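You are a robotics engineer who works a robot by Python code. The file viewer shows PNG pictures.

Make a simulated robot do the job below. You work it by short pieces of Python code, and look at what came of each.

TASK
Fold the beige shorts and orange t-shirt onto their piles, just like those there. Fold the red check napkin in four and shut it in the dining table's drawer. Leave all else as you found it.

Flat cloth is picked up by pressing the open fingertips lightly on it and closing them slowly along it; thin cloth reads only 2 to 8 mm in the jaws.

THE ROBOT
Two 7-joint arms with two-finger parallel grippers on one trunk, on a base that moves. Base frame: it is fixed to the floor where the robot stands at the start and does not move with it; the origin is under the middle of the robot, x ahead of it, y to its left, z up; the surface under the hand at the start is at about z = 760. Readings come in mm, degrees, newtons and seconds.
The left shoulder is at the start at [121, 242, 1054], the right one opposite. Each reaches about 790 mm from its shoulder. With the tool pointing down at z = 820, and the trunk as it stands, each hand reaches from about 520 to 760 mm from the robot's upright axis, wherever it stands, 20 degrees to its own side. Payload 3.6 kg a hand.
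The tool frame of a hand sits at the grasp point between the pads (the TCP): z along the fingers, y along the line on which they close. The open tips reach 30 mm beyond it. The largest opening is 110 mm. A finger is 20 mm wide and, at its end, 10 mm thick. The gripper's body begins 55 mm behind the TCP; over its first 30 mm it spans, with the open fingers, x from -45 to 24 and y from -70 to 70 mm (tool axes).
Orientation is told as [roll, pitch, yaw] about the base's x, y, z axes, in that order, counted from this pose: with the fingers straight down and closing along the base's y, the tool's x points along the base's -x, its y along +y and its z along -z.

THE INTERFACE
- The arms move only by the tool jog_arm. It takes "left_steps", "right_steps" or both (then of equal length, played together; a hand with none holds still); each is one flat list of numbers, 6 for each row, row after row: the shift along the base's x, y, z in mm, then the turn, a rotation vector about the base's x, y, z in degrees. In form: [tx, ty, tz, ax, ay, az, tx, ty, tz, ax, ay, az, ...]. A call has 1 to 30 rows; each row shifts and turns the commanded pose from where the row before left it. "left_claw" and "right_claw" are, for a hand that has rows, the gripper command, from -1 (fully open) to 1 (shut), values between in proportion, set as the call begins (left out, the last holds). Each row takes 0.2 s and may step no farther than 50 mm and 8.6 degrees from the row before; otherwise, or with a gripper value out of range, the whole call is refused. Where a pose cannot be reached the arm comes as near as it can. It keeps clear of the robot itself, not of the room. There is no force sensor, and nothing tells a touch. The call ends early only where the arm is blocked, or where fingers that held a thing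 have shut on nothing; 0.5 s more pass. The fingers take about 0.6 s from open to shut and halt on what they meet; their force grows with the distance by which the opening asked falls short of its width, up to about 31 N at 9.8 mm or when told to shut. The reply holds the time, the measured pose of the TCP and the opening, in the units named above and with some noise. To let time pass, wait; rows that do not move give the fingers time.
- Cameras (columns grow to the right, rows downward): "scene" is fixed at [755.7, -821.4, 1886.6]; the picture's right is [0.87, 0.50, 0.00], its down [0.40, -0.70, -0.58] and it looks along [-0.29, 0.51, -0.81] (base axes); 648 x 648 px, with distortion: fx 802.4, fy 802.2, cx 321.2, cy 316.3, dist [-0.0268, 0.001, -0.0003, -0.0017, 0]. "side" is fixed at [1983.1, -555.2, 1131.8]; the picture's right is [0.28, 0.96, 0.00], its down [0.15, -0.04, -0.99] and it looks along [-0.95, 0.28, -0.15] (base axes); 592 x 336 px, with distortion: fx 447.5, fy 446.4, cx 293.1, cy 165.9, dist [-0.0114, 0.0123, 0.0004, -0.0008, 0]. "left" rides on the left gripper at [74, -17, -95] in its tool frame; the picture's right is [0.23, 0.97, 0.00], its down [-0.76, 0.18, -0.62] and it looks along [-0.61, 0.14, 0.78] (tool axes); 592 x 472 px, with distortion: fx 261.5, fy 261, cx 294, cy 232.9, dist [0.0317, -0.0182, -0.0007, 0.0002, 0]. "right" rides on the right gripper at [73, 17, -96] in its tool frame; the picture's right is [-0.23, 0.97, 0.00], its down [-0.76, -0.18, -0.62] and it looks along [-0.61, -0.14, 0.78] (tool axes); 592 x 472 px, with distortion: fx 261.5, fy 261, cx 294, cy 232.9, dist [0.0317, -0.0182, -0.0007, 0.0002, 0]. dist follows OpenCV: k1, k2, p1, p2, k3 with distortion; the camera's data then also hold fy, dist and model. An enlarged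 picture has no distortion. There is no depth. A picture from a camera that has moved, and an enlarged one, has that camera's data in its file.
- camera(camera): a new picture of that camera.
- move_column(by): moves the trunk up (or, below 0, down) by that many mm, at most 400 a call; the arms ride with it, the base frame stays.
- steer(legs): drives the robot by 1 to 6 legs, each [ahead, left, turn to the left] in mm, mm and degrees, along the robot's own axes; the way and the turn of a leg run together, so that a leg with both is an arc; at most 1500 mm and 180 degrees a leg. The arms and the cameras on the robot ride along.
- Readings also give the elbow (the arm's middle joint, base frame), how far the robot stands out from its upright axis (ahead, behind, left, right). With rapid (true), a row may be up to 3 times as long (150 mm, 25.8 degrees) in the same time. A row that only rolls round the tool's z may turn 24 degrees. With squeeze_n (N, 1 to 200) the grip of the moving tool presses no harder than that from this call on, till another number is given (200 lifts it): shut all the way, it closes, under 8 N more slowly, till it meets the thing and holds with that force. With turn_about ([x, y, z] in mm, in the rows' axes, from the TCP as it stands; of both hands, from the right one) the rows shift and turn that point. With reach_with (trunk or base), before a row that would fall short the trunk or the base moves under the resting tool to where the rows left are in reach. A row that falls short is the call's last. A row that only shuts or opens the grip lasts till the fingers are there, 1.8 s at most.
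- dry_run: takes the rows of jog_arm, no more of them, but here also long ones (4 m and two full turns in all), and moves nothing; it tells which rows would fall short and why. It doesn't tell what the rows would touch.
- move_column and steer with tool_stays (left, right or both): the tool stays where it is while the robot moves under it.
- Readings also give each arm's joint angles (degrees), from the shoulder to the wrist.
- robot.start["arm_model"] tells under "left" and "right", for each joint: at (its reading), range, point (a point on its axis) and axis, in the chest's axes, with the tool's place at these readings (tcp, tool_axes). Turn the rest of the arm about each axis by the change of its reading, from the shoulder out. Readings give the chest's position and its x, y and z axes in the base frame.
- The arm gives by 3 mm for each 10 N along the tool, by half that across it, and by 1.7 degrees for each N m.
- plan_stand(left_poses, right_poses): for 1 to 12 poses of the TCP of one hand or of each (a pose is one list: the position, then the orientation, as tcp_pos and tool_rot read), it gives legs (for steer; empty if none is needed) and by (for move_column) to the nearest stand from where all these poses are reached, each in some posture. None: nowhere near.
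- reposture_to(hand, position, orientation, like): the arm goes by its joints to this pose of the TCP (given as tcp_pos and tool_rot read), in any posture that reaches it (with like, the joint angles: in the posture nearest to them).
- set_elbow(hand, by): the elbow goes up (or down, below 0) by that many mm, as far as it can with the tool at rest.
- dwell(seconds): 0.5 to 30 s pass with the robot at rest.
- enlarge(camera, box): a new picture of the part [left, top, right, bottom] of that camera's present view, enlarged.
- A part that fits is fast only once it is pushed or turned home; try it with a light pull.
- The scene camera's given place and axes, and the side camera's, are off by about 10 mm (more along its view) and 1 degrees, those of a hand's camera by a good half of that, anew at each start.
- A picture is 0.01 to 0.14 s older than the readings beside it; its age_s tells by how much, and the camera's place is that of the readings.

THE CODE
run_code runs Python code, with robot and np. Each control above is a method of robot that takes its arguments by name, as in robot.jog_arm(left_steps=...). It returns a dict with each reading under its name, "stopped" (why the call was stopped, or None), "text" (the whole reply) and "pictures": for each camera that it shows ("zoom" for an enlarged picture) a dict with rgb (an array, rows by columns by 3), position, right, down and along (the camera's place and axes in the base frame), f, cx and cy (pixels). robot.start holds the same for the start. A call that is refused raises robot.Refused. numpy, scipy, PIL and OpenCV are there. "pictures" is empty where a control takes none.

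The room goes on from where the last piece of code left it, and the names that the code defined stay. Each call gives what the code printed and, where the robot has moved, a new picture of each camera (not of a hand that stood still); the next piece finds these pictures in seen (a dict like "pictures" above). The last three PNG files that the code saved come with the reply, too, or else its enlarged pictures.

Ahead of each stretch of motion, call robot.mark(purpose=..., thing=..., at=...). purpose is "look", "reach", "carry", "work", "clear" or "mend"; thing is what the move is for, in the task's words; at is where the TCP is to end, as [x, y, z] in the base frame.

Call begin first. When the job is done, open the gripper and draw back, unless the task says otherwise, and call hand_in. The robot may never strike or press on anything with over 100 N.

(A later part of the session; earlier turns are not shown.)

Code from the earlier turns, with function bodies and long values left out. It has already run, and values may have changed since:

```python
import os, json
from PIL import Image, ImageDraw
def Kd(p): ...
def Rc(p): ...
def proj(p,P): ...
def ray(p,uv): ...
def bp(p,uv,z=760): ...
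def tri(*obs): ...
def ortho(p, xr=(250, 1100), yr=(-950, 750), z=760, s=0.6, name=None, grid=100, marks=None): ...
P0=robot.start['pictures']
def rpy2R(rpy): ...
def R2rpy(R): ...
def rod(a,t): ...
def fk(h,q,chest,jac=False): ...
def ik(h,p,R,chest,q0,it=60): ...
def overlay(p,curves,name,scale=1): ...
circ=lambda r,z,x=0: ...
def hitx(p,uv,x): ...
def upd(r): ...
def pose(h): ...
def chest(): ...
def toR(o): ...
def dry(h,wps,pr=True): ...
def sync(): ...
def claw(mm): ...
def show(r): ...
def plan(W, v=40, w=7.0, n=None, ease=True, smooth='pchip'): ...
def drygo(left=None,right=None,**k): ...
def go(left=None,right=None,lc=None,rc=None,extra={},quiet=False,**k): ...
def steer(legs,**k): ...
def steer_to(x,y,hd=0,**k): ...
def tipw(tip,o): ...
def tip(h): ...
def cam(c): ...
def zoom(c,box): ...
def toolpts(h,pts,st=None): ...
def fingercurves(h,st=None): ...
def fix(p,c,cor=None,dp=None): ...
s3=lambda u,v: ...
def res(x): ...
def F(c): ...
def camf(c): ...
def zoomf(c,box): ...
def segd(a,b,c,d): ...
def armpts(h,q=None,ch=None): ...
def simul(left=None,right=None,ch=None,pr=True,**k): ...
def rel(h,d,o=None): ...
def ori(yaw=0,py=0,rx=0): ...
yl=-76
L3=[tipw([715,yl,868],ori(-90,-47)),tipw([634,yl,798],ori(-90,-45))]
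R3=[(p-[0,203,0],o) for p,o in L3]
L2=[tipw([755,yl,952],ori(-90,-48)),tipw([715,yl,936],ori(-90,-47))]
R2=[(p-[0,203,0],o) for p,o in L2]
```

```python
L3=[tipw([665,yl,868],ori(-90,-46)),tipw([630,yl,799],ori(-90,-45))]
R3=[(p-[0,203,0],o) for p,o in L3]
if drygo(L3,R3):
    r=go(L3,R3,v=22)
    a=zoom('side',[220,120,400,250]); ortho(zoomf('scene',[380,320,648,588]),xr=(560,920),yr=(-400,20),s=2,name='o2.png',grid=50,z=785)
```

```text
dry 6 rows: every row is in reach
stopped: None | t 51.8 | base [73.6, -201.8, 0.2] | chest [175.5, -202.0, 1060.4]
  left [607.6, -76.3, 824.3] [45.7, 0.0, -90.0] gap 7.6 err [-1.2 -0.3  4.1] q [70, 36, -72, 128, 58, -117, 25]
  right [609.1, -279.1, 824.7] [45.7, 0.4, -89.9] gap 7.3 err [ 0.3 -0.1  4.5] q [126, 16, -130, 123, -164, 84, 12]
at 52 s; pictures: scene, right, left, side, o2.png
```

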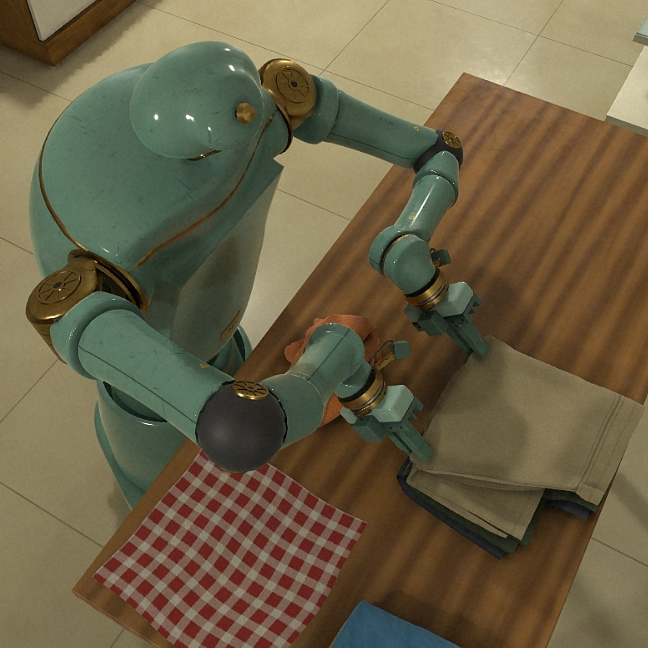

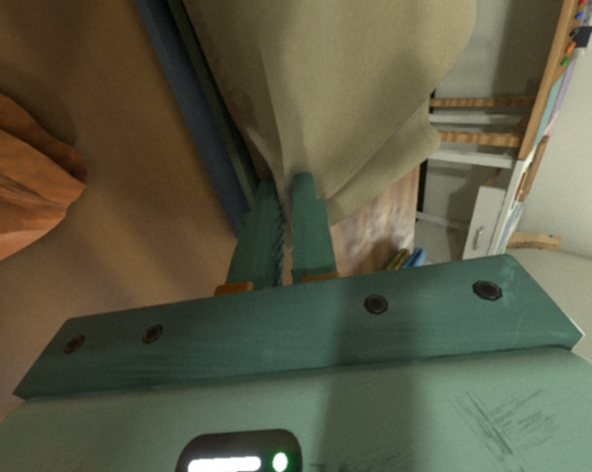

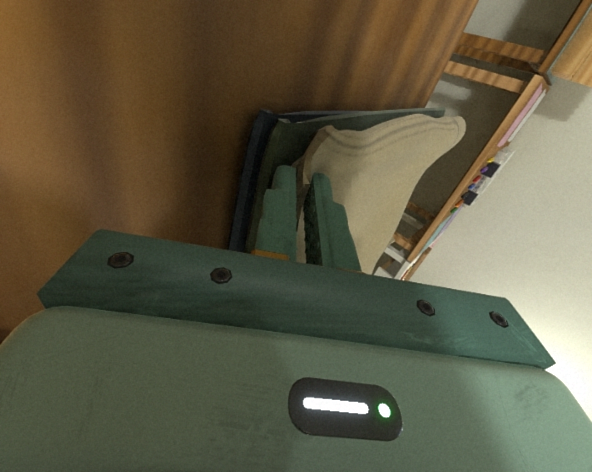

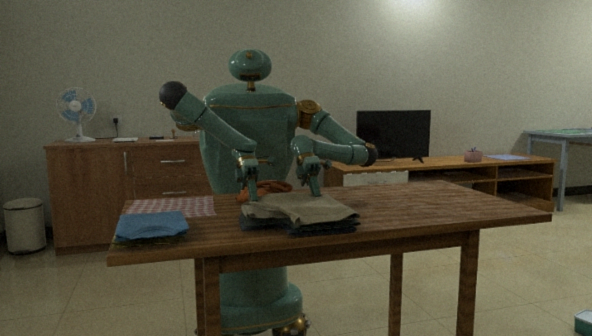

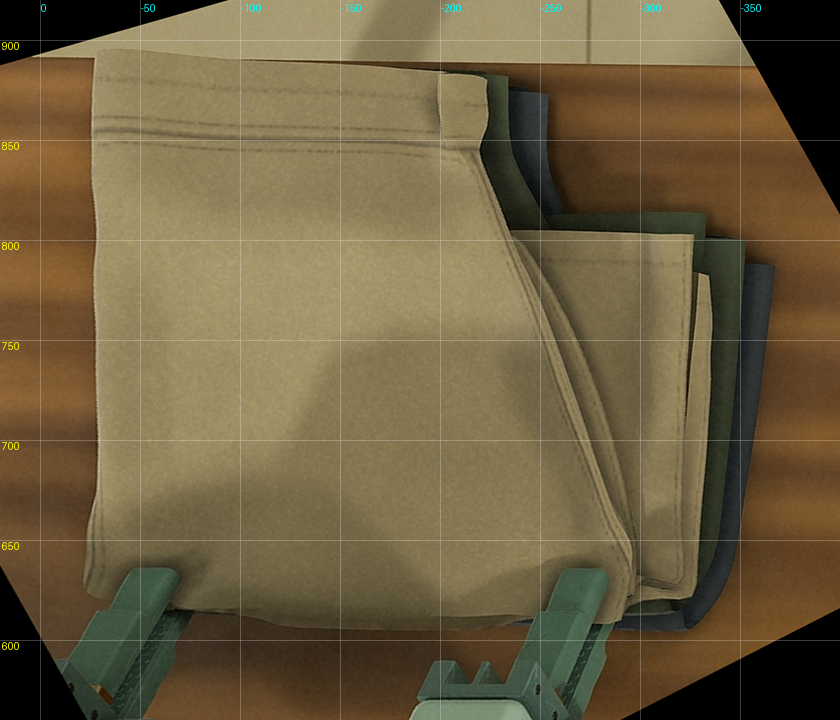

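```python
robot.mark(purpose='clear',thing='beige shorts',at=[430,-290,950])
L3=[tipw([628,yl,810],ori(-90,-45))]; R3=[(p-[0,203,0],o) for p,o in L3]
go(L3,R3,lc=22,rc=22,n=2,quiet=True)
L4=[tipw([590,yl,840],ori(-90,-43)),tipw([540,yl,885],ori(-80,-25)),tipw([470,-90,905],ori(-60,0))]
R4=[tipw([590,yl-203,840],ori(-90,-43)),tipw([540,-283,885],ori(-70,-25)),tipw([470,-300,905],ori(0,0))]
s=simul(L4,R4,w=8)
if drygo(L4,R4,w=8): go(L4,R4,w=8,v=35)
a=zoom('side',[220,160,380,250])
```

```text
[(203, [0, 0]), (203, [0, 0]), (204, [0, 0]), (205, [0, 0]), (207, [0, 0]), (208, [0, 0]), (209, [0, 0]), (210, [0, 0]), (210, [0, 0]), (211, [0, 0]), (211, [0, 0]), (211, [0, 0]), (210, [0, 0]), (210, [0, 0]), (210, [0, 0])] [ 105.   34.  -73.  129.  146. -129.   82.] [ 145.   28. -115.  127.  -87.   80. -116.] elbows [ 469.  191. 1056.] [ 427. -569. 1224.]
dry 15 rows: every row is in reach
stopped: None | t 56.9 | base [73.5, -201.8, 0.2] | chest [176.0, -202.3, 1060.1]
  left [469.3, -91.3, 935.5] [-0.1, 0.0, -60.0] gap 21.6 err [-0.7 -1.3  0.5] q [107, 34, -76, 129, 144, -126, 80]
  right [469.0, -300.5, 935.7] [0.2, 0.1, 0.2] gap 22.3 err [-1.  -0.5  0.7] q [144, 29, -114, 128, -88, 80, -116]
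at 57 s; pictures: scene, right, left, side, 131_zoom.png
```

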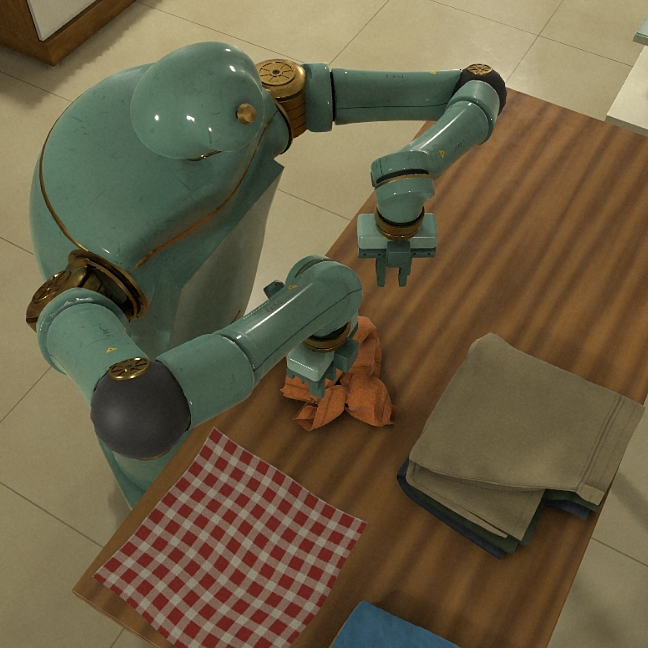

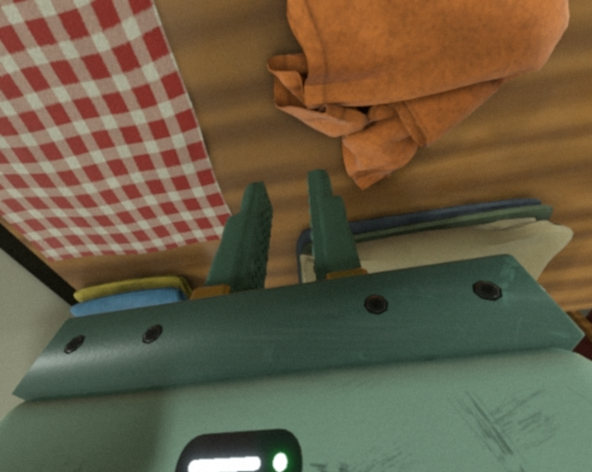

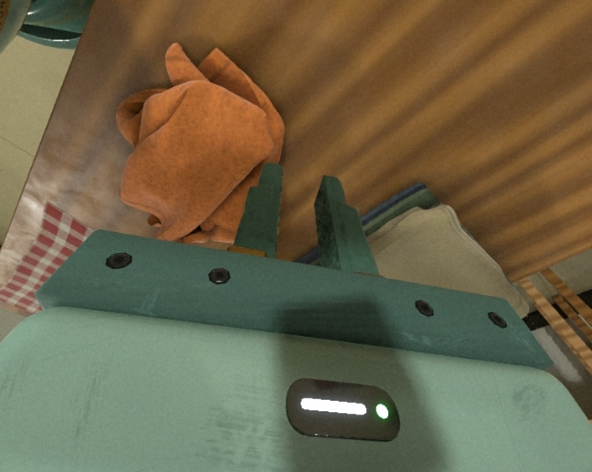

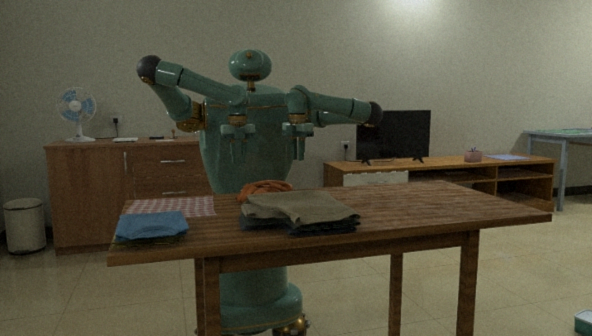

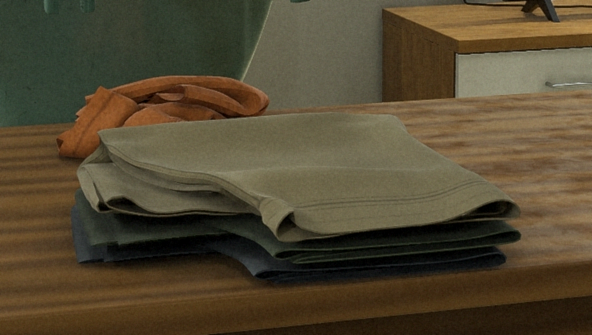

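```python
def avgzoom(c,box,n=6):
    ps=[zoom(c,box) for _ in range(n)]; p=dict(ps[0]); p['rgb']=np.mean([q['rgb'] for q in ps],0).astype('uint8'); return fix(p,c)
def save(p,name,sc=1.0,gam=1.0):
    im=(255*(p['rgb']/255.)**gam).astype('uint8'); I=Image.fromarray(im)
    if sc!=1: I=I.resize((int(I.width*sc),int(I.height*sc)),Image.LANCZOS)
    I.save(name)
ZR=zoomf('right',[250,0,490,195]); ZL=zoomf('left',[60,30,340,255]); ZP=avgzoom('side',[105,200,200,255],8)
save(ZR,'o1.png',1.8); save(ZL,'o2.png',1.8); save(ZP,'o3.png',2.2,0.6)
```

```text
at 57 s; pictures: o1.png, o2.png, o3.png
```

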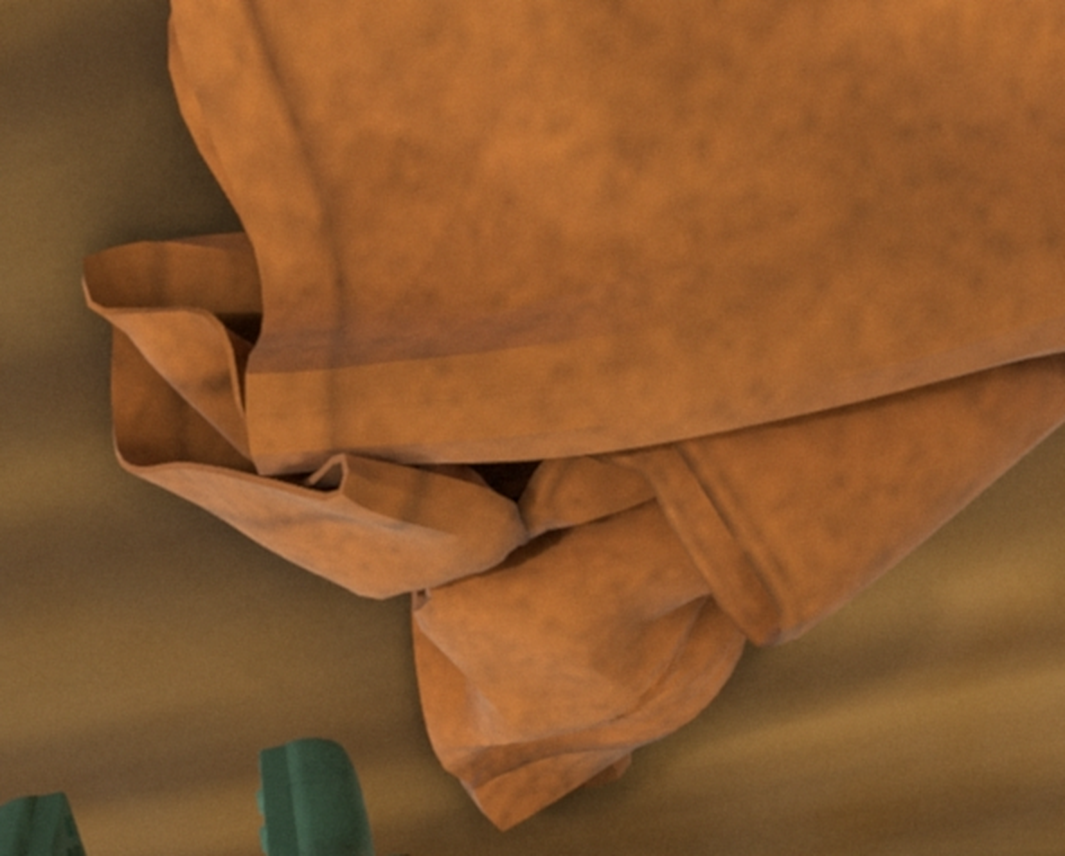

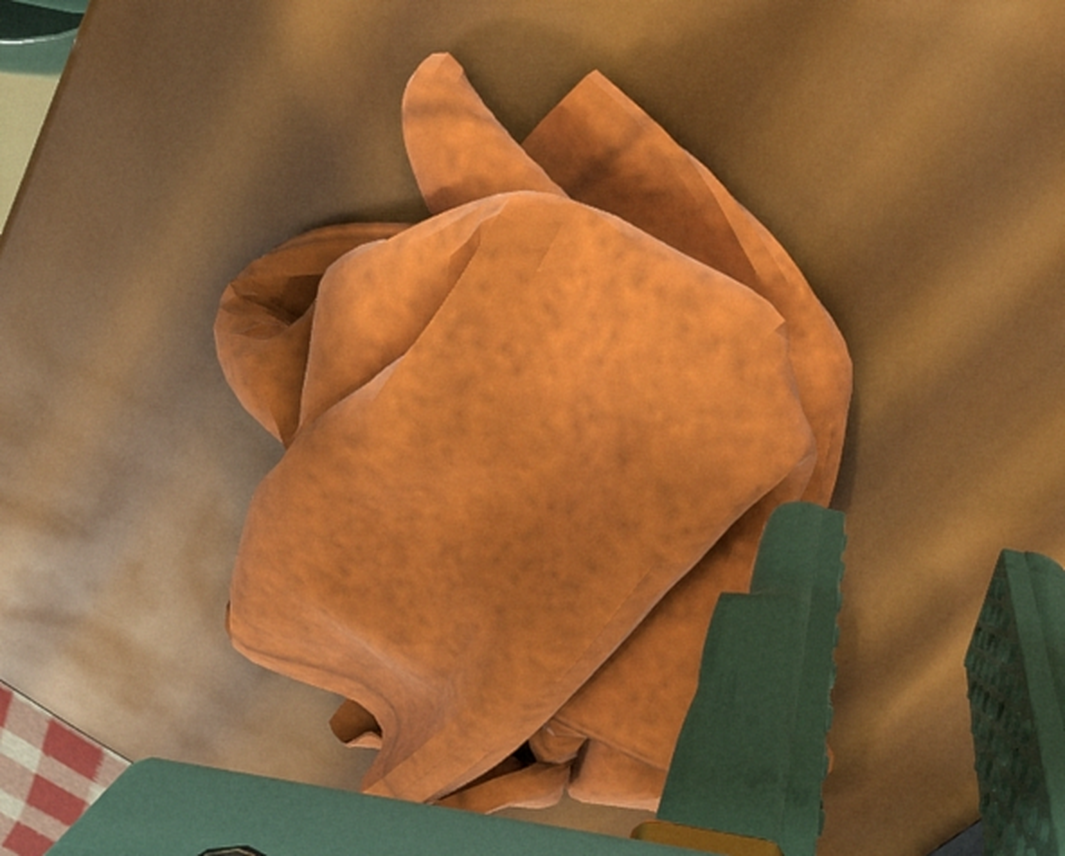

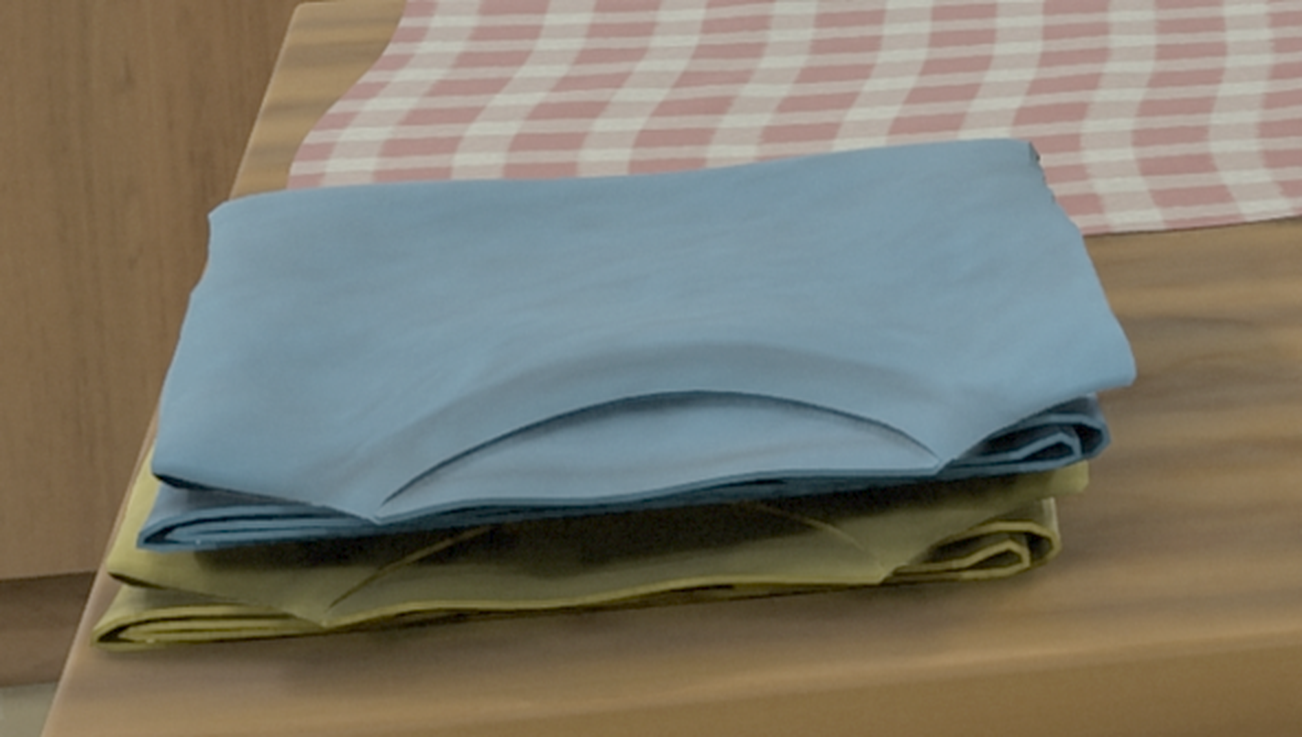

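```python
def load(n):
    d=json.load(open(f'pics/{n}.json')); d={k:(np.array(v) if isinstance(v,list) else v) for k,v in d.items()}; d['rgb']=np.array(Image.open(f'pics/{n}.png').convert('RGB')); return d
Z9=fix(load('009_zoom'),'scene')
Image.fromarray((255*(Z9['rgb']/255.)**0.7).astype('uint8')).crop((40,260,440,610)).resize((1200,1050),Image.LANCZOS).save('o1.png')
ZS=avgzoom('side',[225,170,305,215],6); save(ZS,'o2.png',2,0.6)
ZC=avgzoom('scene',[270,345,410,445],3); save(ZC,'o3.png',1.6,0.7)
```

```text
at 57 s; pictures: o1.png, o2.png, o3.png
```

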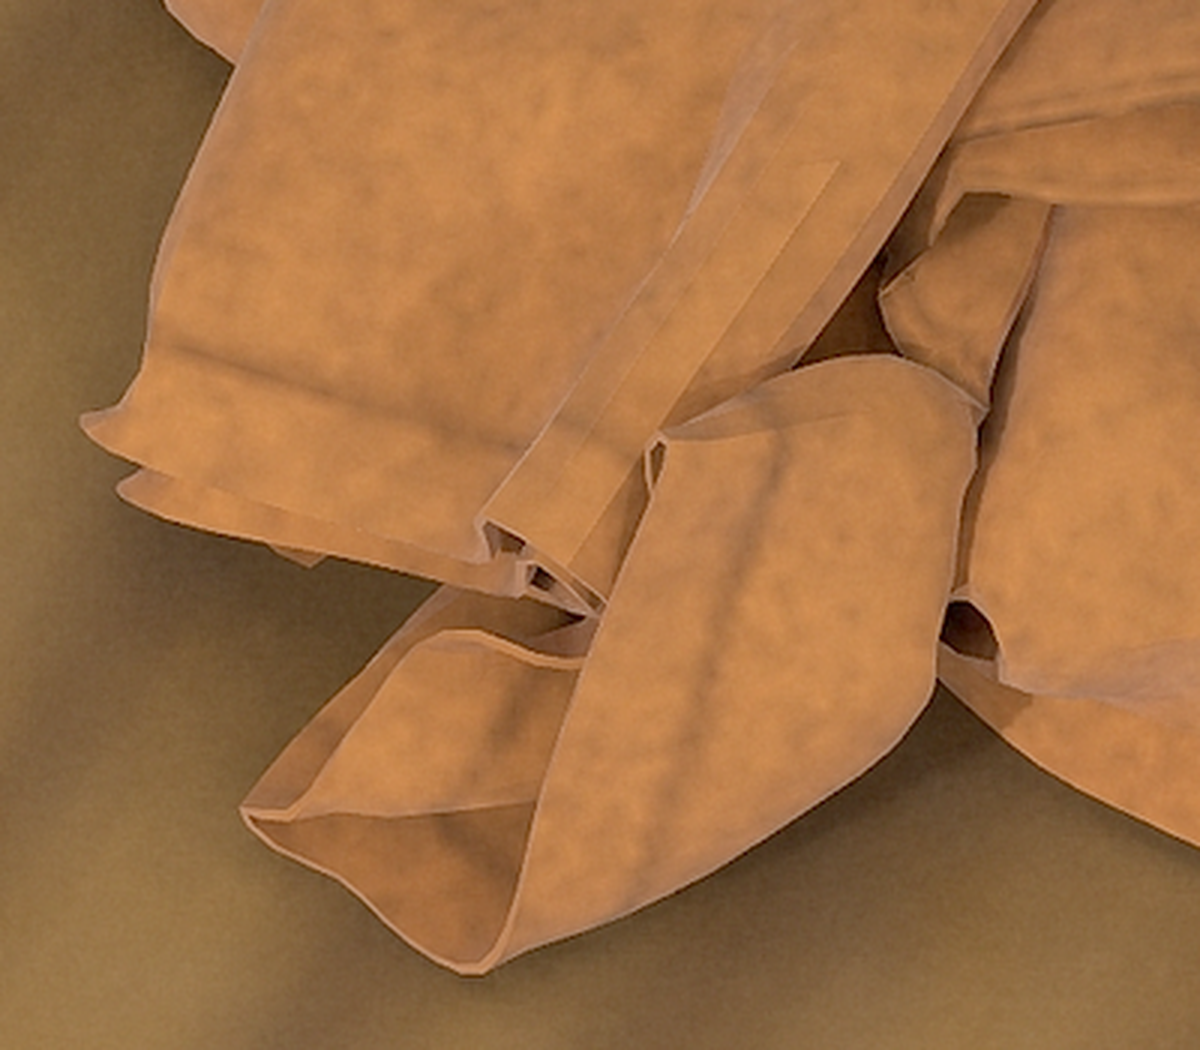

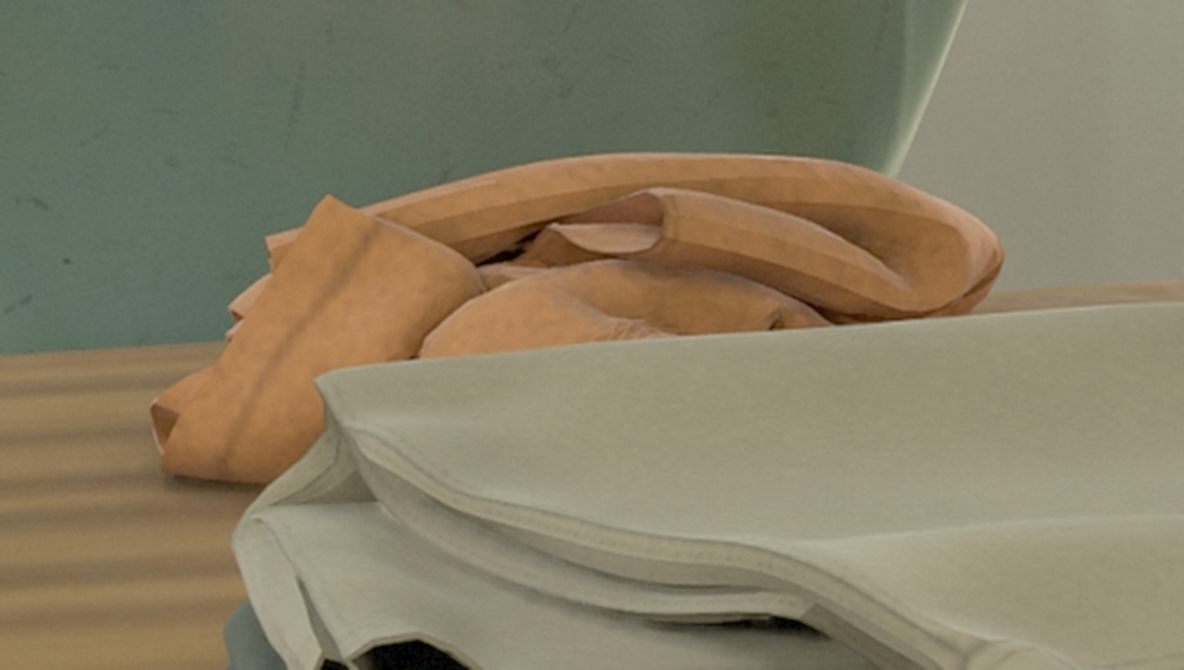

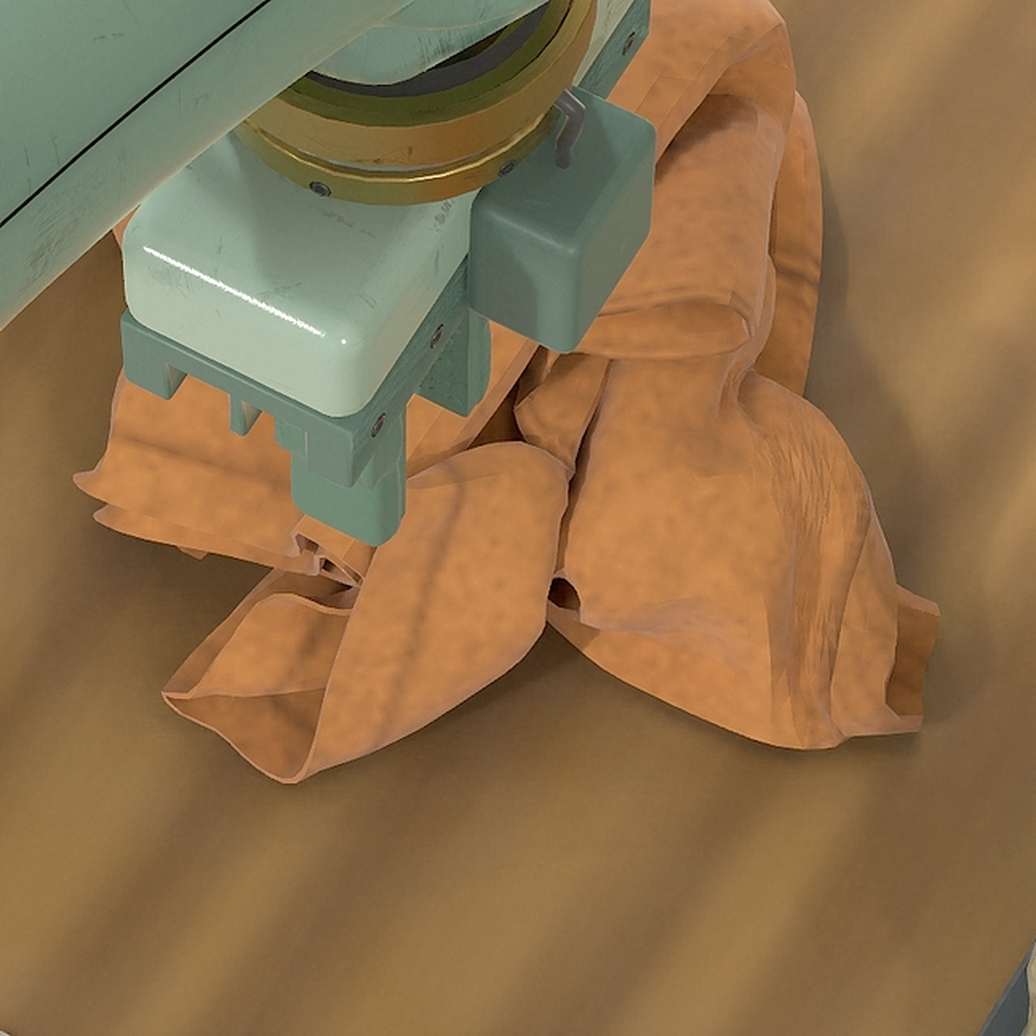

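```python
c9=lambda u,v:(40+u/3,260+v/3)
pts={'A_near':[(Z9,c9(82,415)),(ZL,(232/1.8,640/1.8)),(fix(P0['right'],'right'),s3(470,252))],
 'A_ridge':[(Z9,c9(482,520)),(ZR,(247/1.8,374/1.8)),(ZS,(266/2,238/2))],
 'A_far':[(Z9,c9(603,612)),(ZR,(260/1.8,472/1.8))],
 'B_top':[(Z9,c9(660,435)),(ZR,(343/1.8,456/1.8)),(ZS,(328/2,196/2))],
 'B_l1':[(Z9,c9(242,812)),(ZR,(84/1.8,275/1.8)),(ZS,(152/2,405/2))],
 'B_l2':[(Z9,c9(478,972)),(ZR,(120/1.8,462/1.8)),(ZS,(165/2,472/2))],
 'D_corner':[(ZL,(596/1.8,71/1.8)),(fix(P0['right'],'right'),s3(963,100))],
 'D_tip':[(ZL,(440/1.8,53/1.8)),(fix(P0['right'],'right'),s3(875,17))],
 'C':[(Z9,(475,310)),(ZR,(768/1.8,642/1.8)),(ZS,(662/2,215/2))]}
for k,o in pts.items():
    X,e=tri(*o); print(k,X.round(0),np.round(e,1))
ortho(fix(P0['right'],'right'),xr=(300,600),yr=(-360,-60),s=3,z=790,grid=20,name='o1.png')
Image.fromarray((255*(P0['right']['rgb']/255.)**0.7).astype('uint8')).crop((140,0,350,210)).resize((1050,1050),Image.LANCZOS).save('o2.png')
save(zoomf('left',[100,150,220,250]),'o3.png',1.6,0.8)
```

```text
A_near [ 383. -284.  788.] [3.3 2.2 1.2]
A_ridge [ 436. -284.  806.] [2.8 2.4 2.4]
A_far [ 453. -285.  807.] [1.5 1.5]
B_top [ 450. -270.  818.] [2.3 1.4 2.8]
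B_l1 [ 419. -311.  764.] [3.4 2.8 2.1]
B_l2 [ 453. -313.  757.] [5.1 3.9 3.5]
D_corner [ 383. -100.  764.] [1.4 1.4]
D_tip [ 353. -125.  750.] [0.7 0.7]
C [ 498. -200.  818.] [2.7 3.  4.1]
at 57 s; pictures: o1.png, o2.png, o3.png
```

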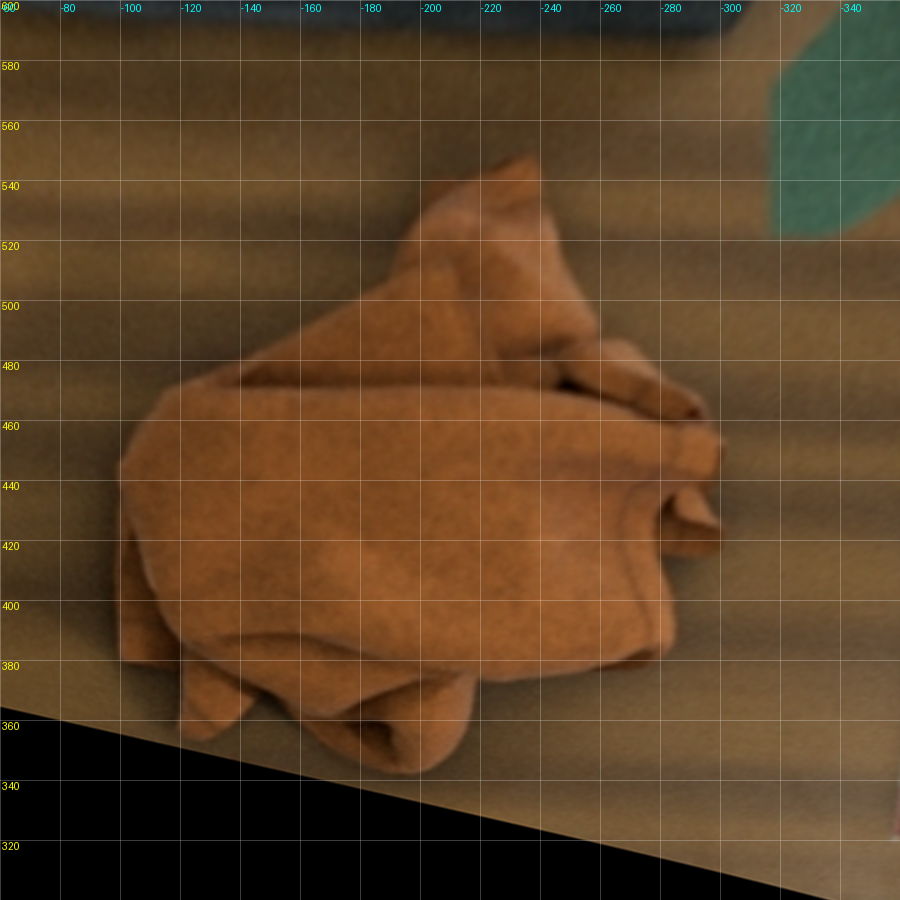

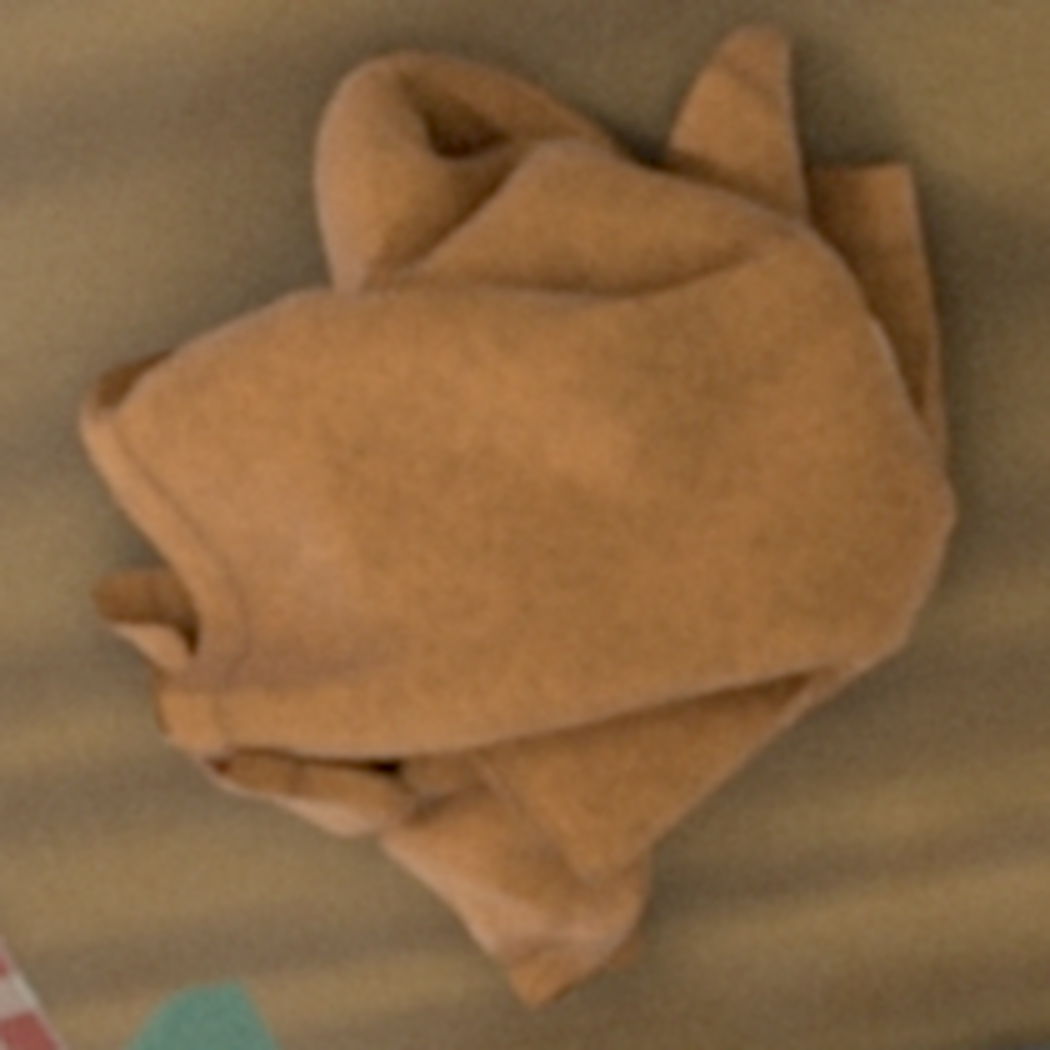

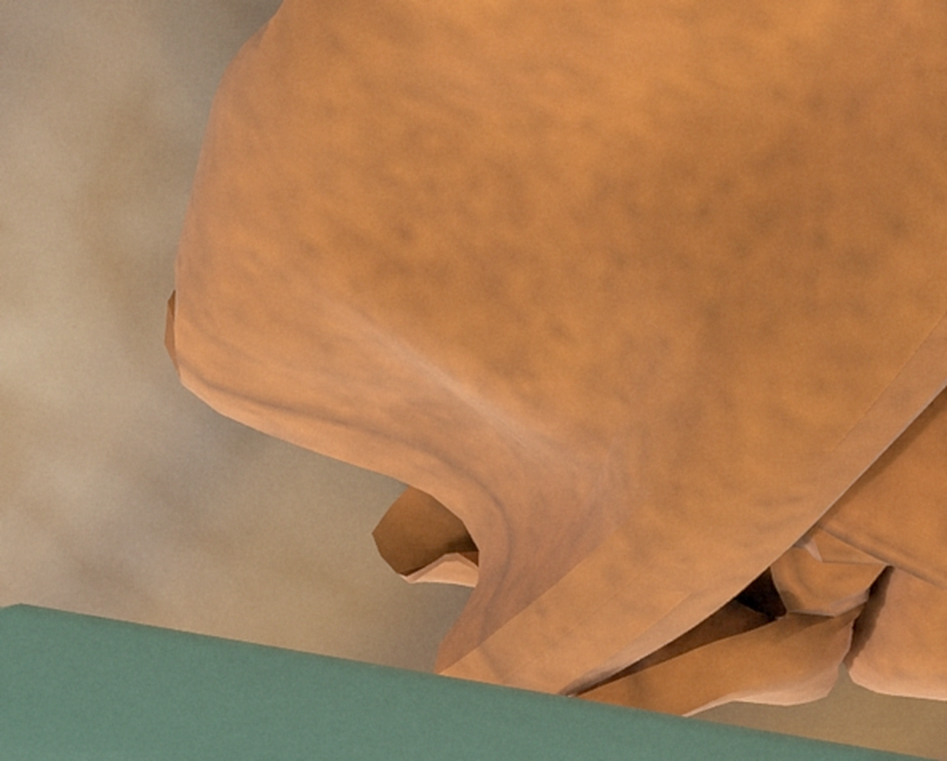

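```python
Lw=[tipw([420,-180,890],ori(-78)),tipw([390,-268,825],ori(-90))]
Rw=[tipw([510,-420,930],[0,-12,0]),tipw([560,-520,950],[0,-22,0])]
s=simul(Lw,Rw)
robot.mark(purpose='reach',thing='orange t-shirt',at=Lw[-1][0].tolist())
if drygo(Lw,Rw) and min(x[0] for x in s)>130:
    go(Lw,Rw,lc=46,rc=80)
    ortho(camf('left'),xr=(320,500),yr=(-360,-180),s=4,z=785,grid=20,name='o1.png',marks=[tip('left')])
    TP=camf('right'); ortho(TP,xr=(580,900),yr=(-740,-420),s=2.5,z=795,grid=20,name='o2.png')
```

```text
[(216, [0, 0]), (225, [0, 0]), (235, [0, 0]), (244, [0, 0]), (253, [0, 0]), (262, [0, 0]), (274, [0, 0]), (263, [0, 0])] [  94.   -3.  -84.  117.  127. -128.   74.] [ 167.   69. -137.  129. -112.   88. -151.] elbows [498.  -5. 989.] [ 277. -728. 1158.]
dry 8 rows: every row is in reach
stopped: None | t 59.0 | base [73.5, -201.8, 0.2] | chest [176.0, -202.3, 1059.9]
  left [388.8, -269.0, 855.6] [0.1, 0.1, -90.2] gap 45.6 err [-1.2 -1.   0.6] q [94, -3, -83, 117, 128, -129, 74]
  right [548.0, -520.5, 978.2] [-0.1, -21.8, 0.3] gap 79.8 err [-0.8 -0.5  0.4] q [150, 74, -116, 130, -119, 98, -156]
at 59 s; pictures: scene, right, left, side, o1.png, o2.png
```

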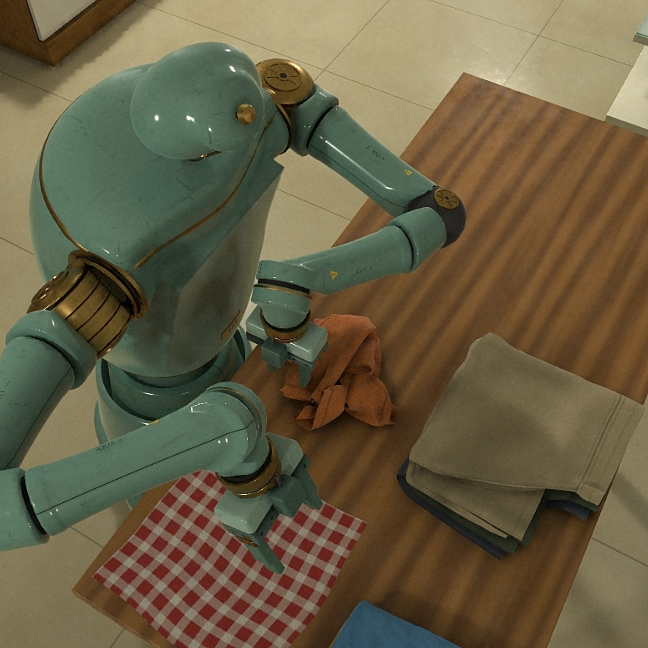

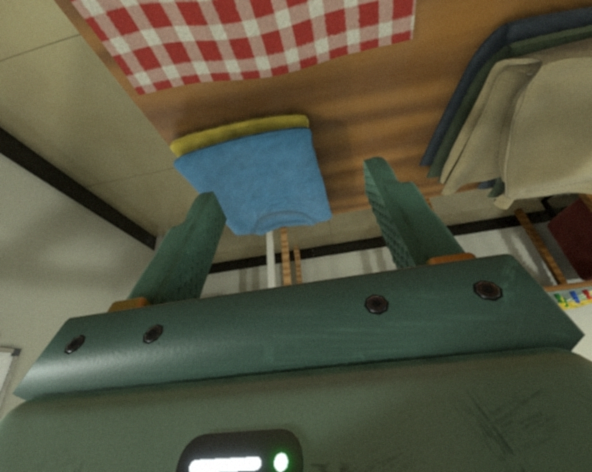

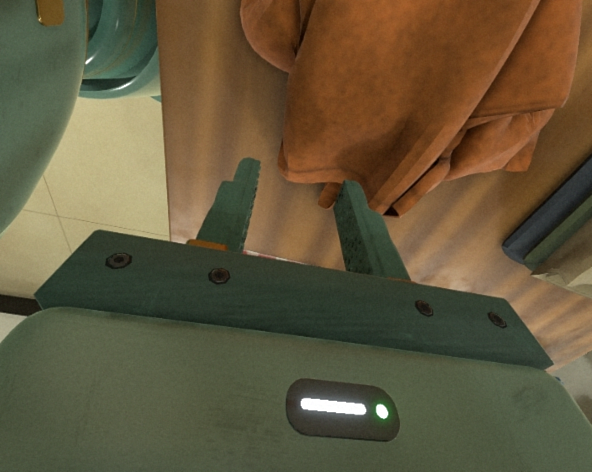

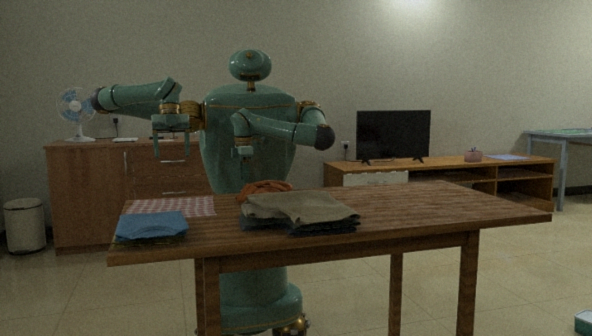

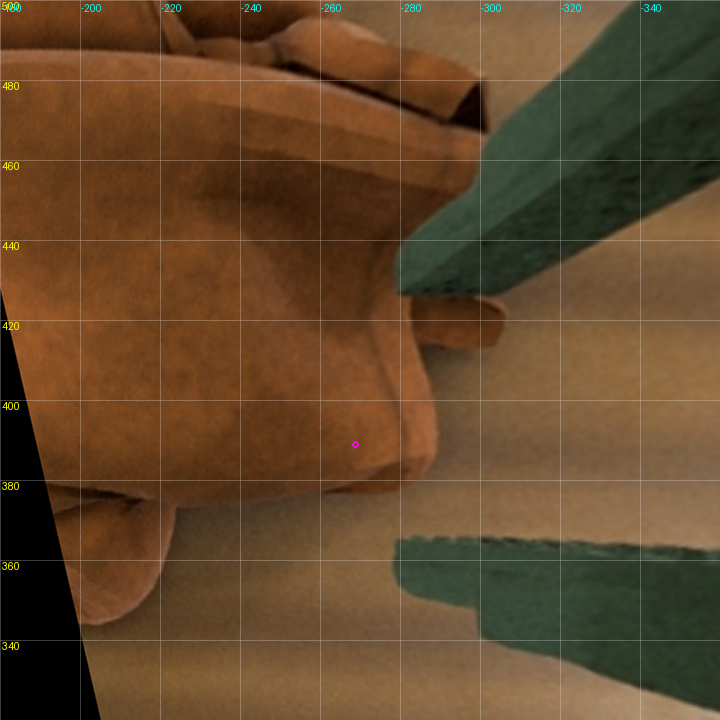

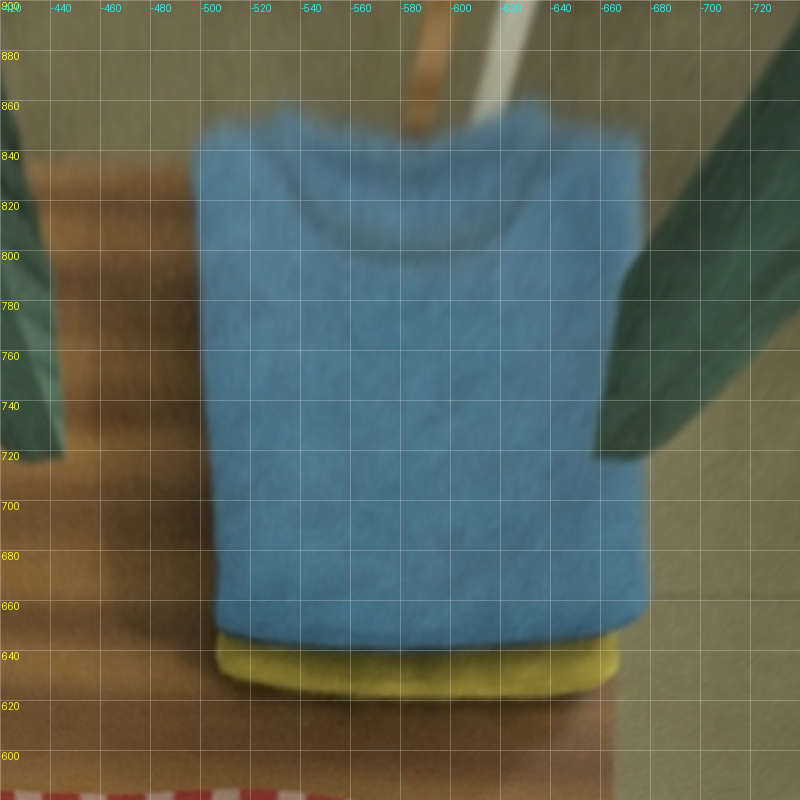

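```python
ZT=avgzoom('right',[150,100,370,260],4)
go([tipw([388,-272,767],ori(-90))],v=22,quiet=True); print(tip('left'))
robot.mark(purpose='work',thing='orange t-shirt',at=[388,-272,797])
go([rel('left',[0,0,0])],lc=0,n=4,extra=dict(squeeze_n=30))
save(ZT,'o1.png',1.8,0.8)
```

```text
[ 387.10471938 -273.20018277  769.00018277]
stopped: None | t 61.4 | base [73.5, -201.8, 0.2] | chest [175.9, -202.5, 1059.8]
  left [387.0, -273.3, 799.3] [0.1, -0.2, -90.2] gap 6.6 err [-1.  -1.3  2.3] q [83, -3, -87, 115, 117, -130, 71]
  right [548.1, -521.1, 978.0] [-0.1, -21.8, 0.2] gap 79.8 err [-0.7 -1.1  0.2] q [150, 74, -116, 130, -119, 98, -156]
at 61 s; pictures: scene, left, side, o1.png
```

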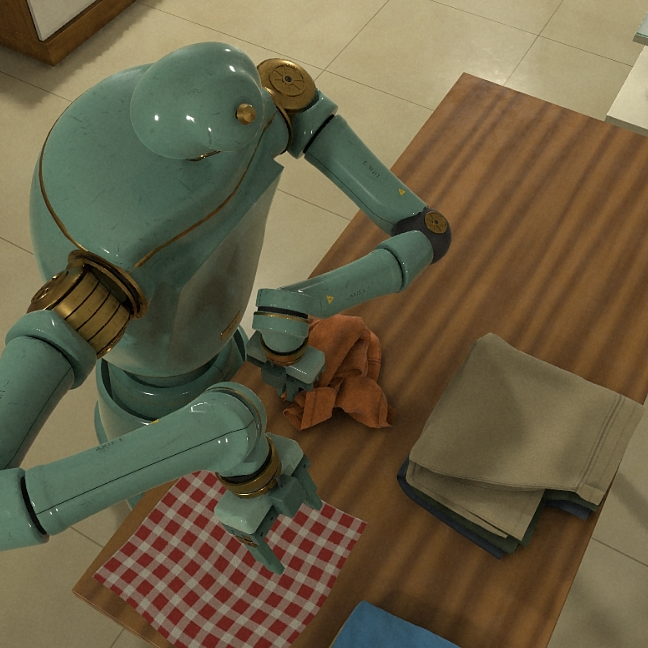

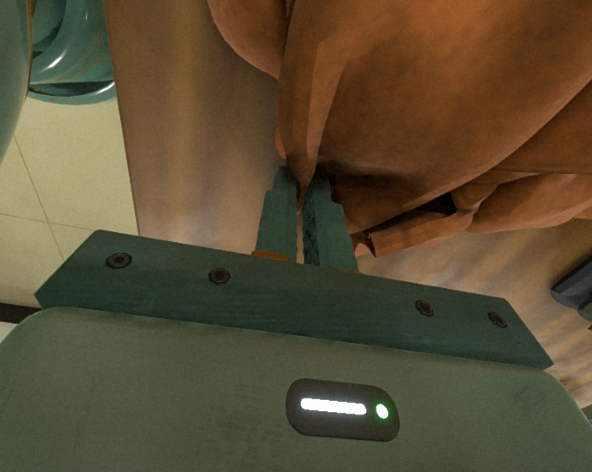

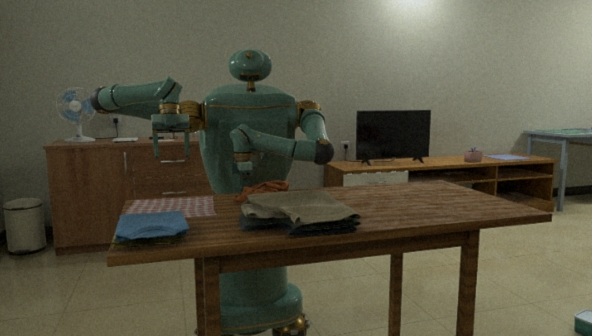

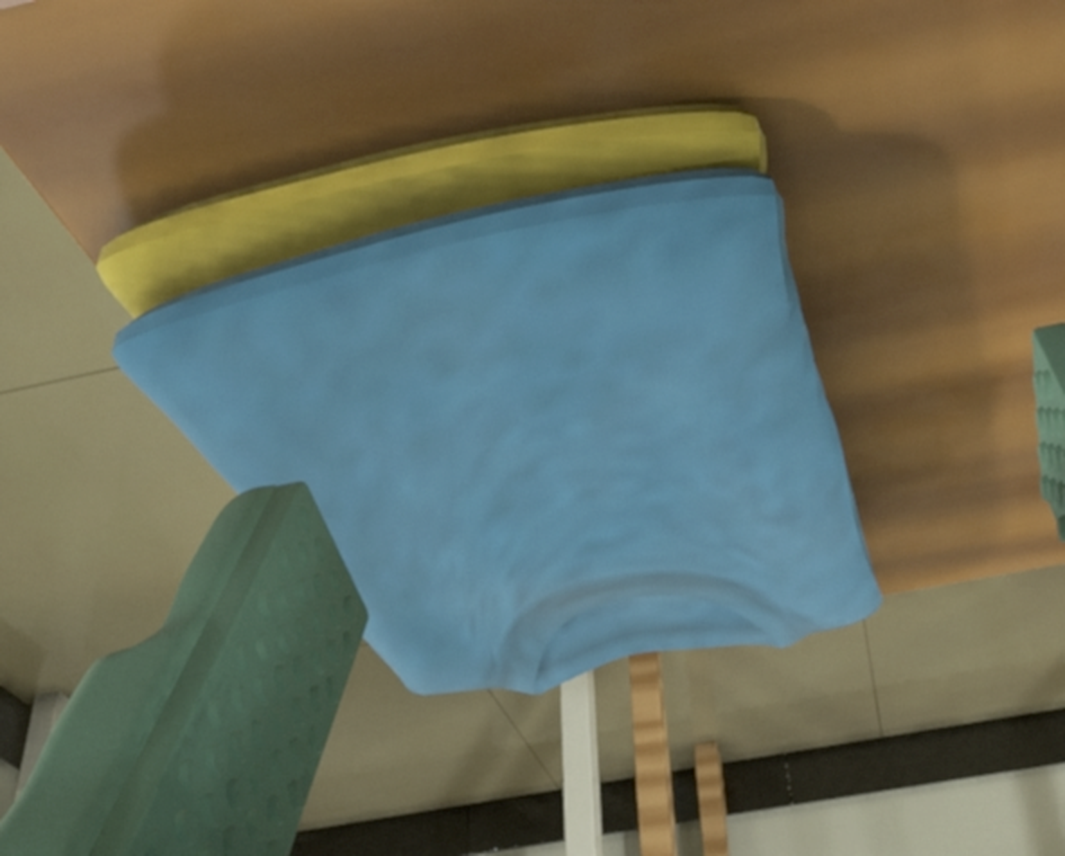

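```python
Lw=[tipw([410,-245,880],ori(-90,0,-5)),tipw([470,-190,1080],ori(-90,0,-35)),tipw([520,-170,1330],ori(-90,0,-65))]
s=simul(Lw,None)
robot.mark(purpose='work',thing='orange t-shirt',at=Lw[-1][0].tolist())
if drygo(Lw):
    go(Lw,v=40,lc=0,extra=dict(squeeze_n=200))
    save(avgzoom('side',[170,20,370,230],3),'o1.png',2,0.7)
```

```text
[(271, [0]), (281, [0]), (296, [0]), (312, [0]), (321, [0]), (326, [0]), (334, [0]), (342, [0]), (348, [0]), (354, [0]), (361, [0]), (371, [0]), (384, [0]), (399, [0]), (416, [0]), (425, [0])] [ 118.   13.  -19.   82.  149. -122.   41.] [ 150.   74. -116.  130. -119.   98. -156.] elbows [ 488.  102. 1145.] [ 286. -736. 1122.]
dry 16 rows: every row is in reach
stopped: None | t 65.1 | base [73.5, -201.8, 0.2] | chest [176.5, -202.4, 1059.6]
  left [519.6, -143.8, 1342.9] [-0.1, -64.8, -89.7] gap 6.2 err [-0.4 -1.   0.2] q [119, 14, -20, 82, 148, -122, 42]
  right [548.5, -521.0, 977.9] [-0.1, -21.8, 0.3] gap 79.8 err [-0.3 -1.   0.1] q [150, 74, -116, 130, -119, 98, -156]
at 65 s; pictures: scene, left, side, o1.png
```

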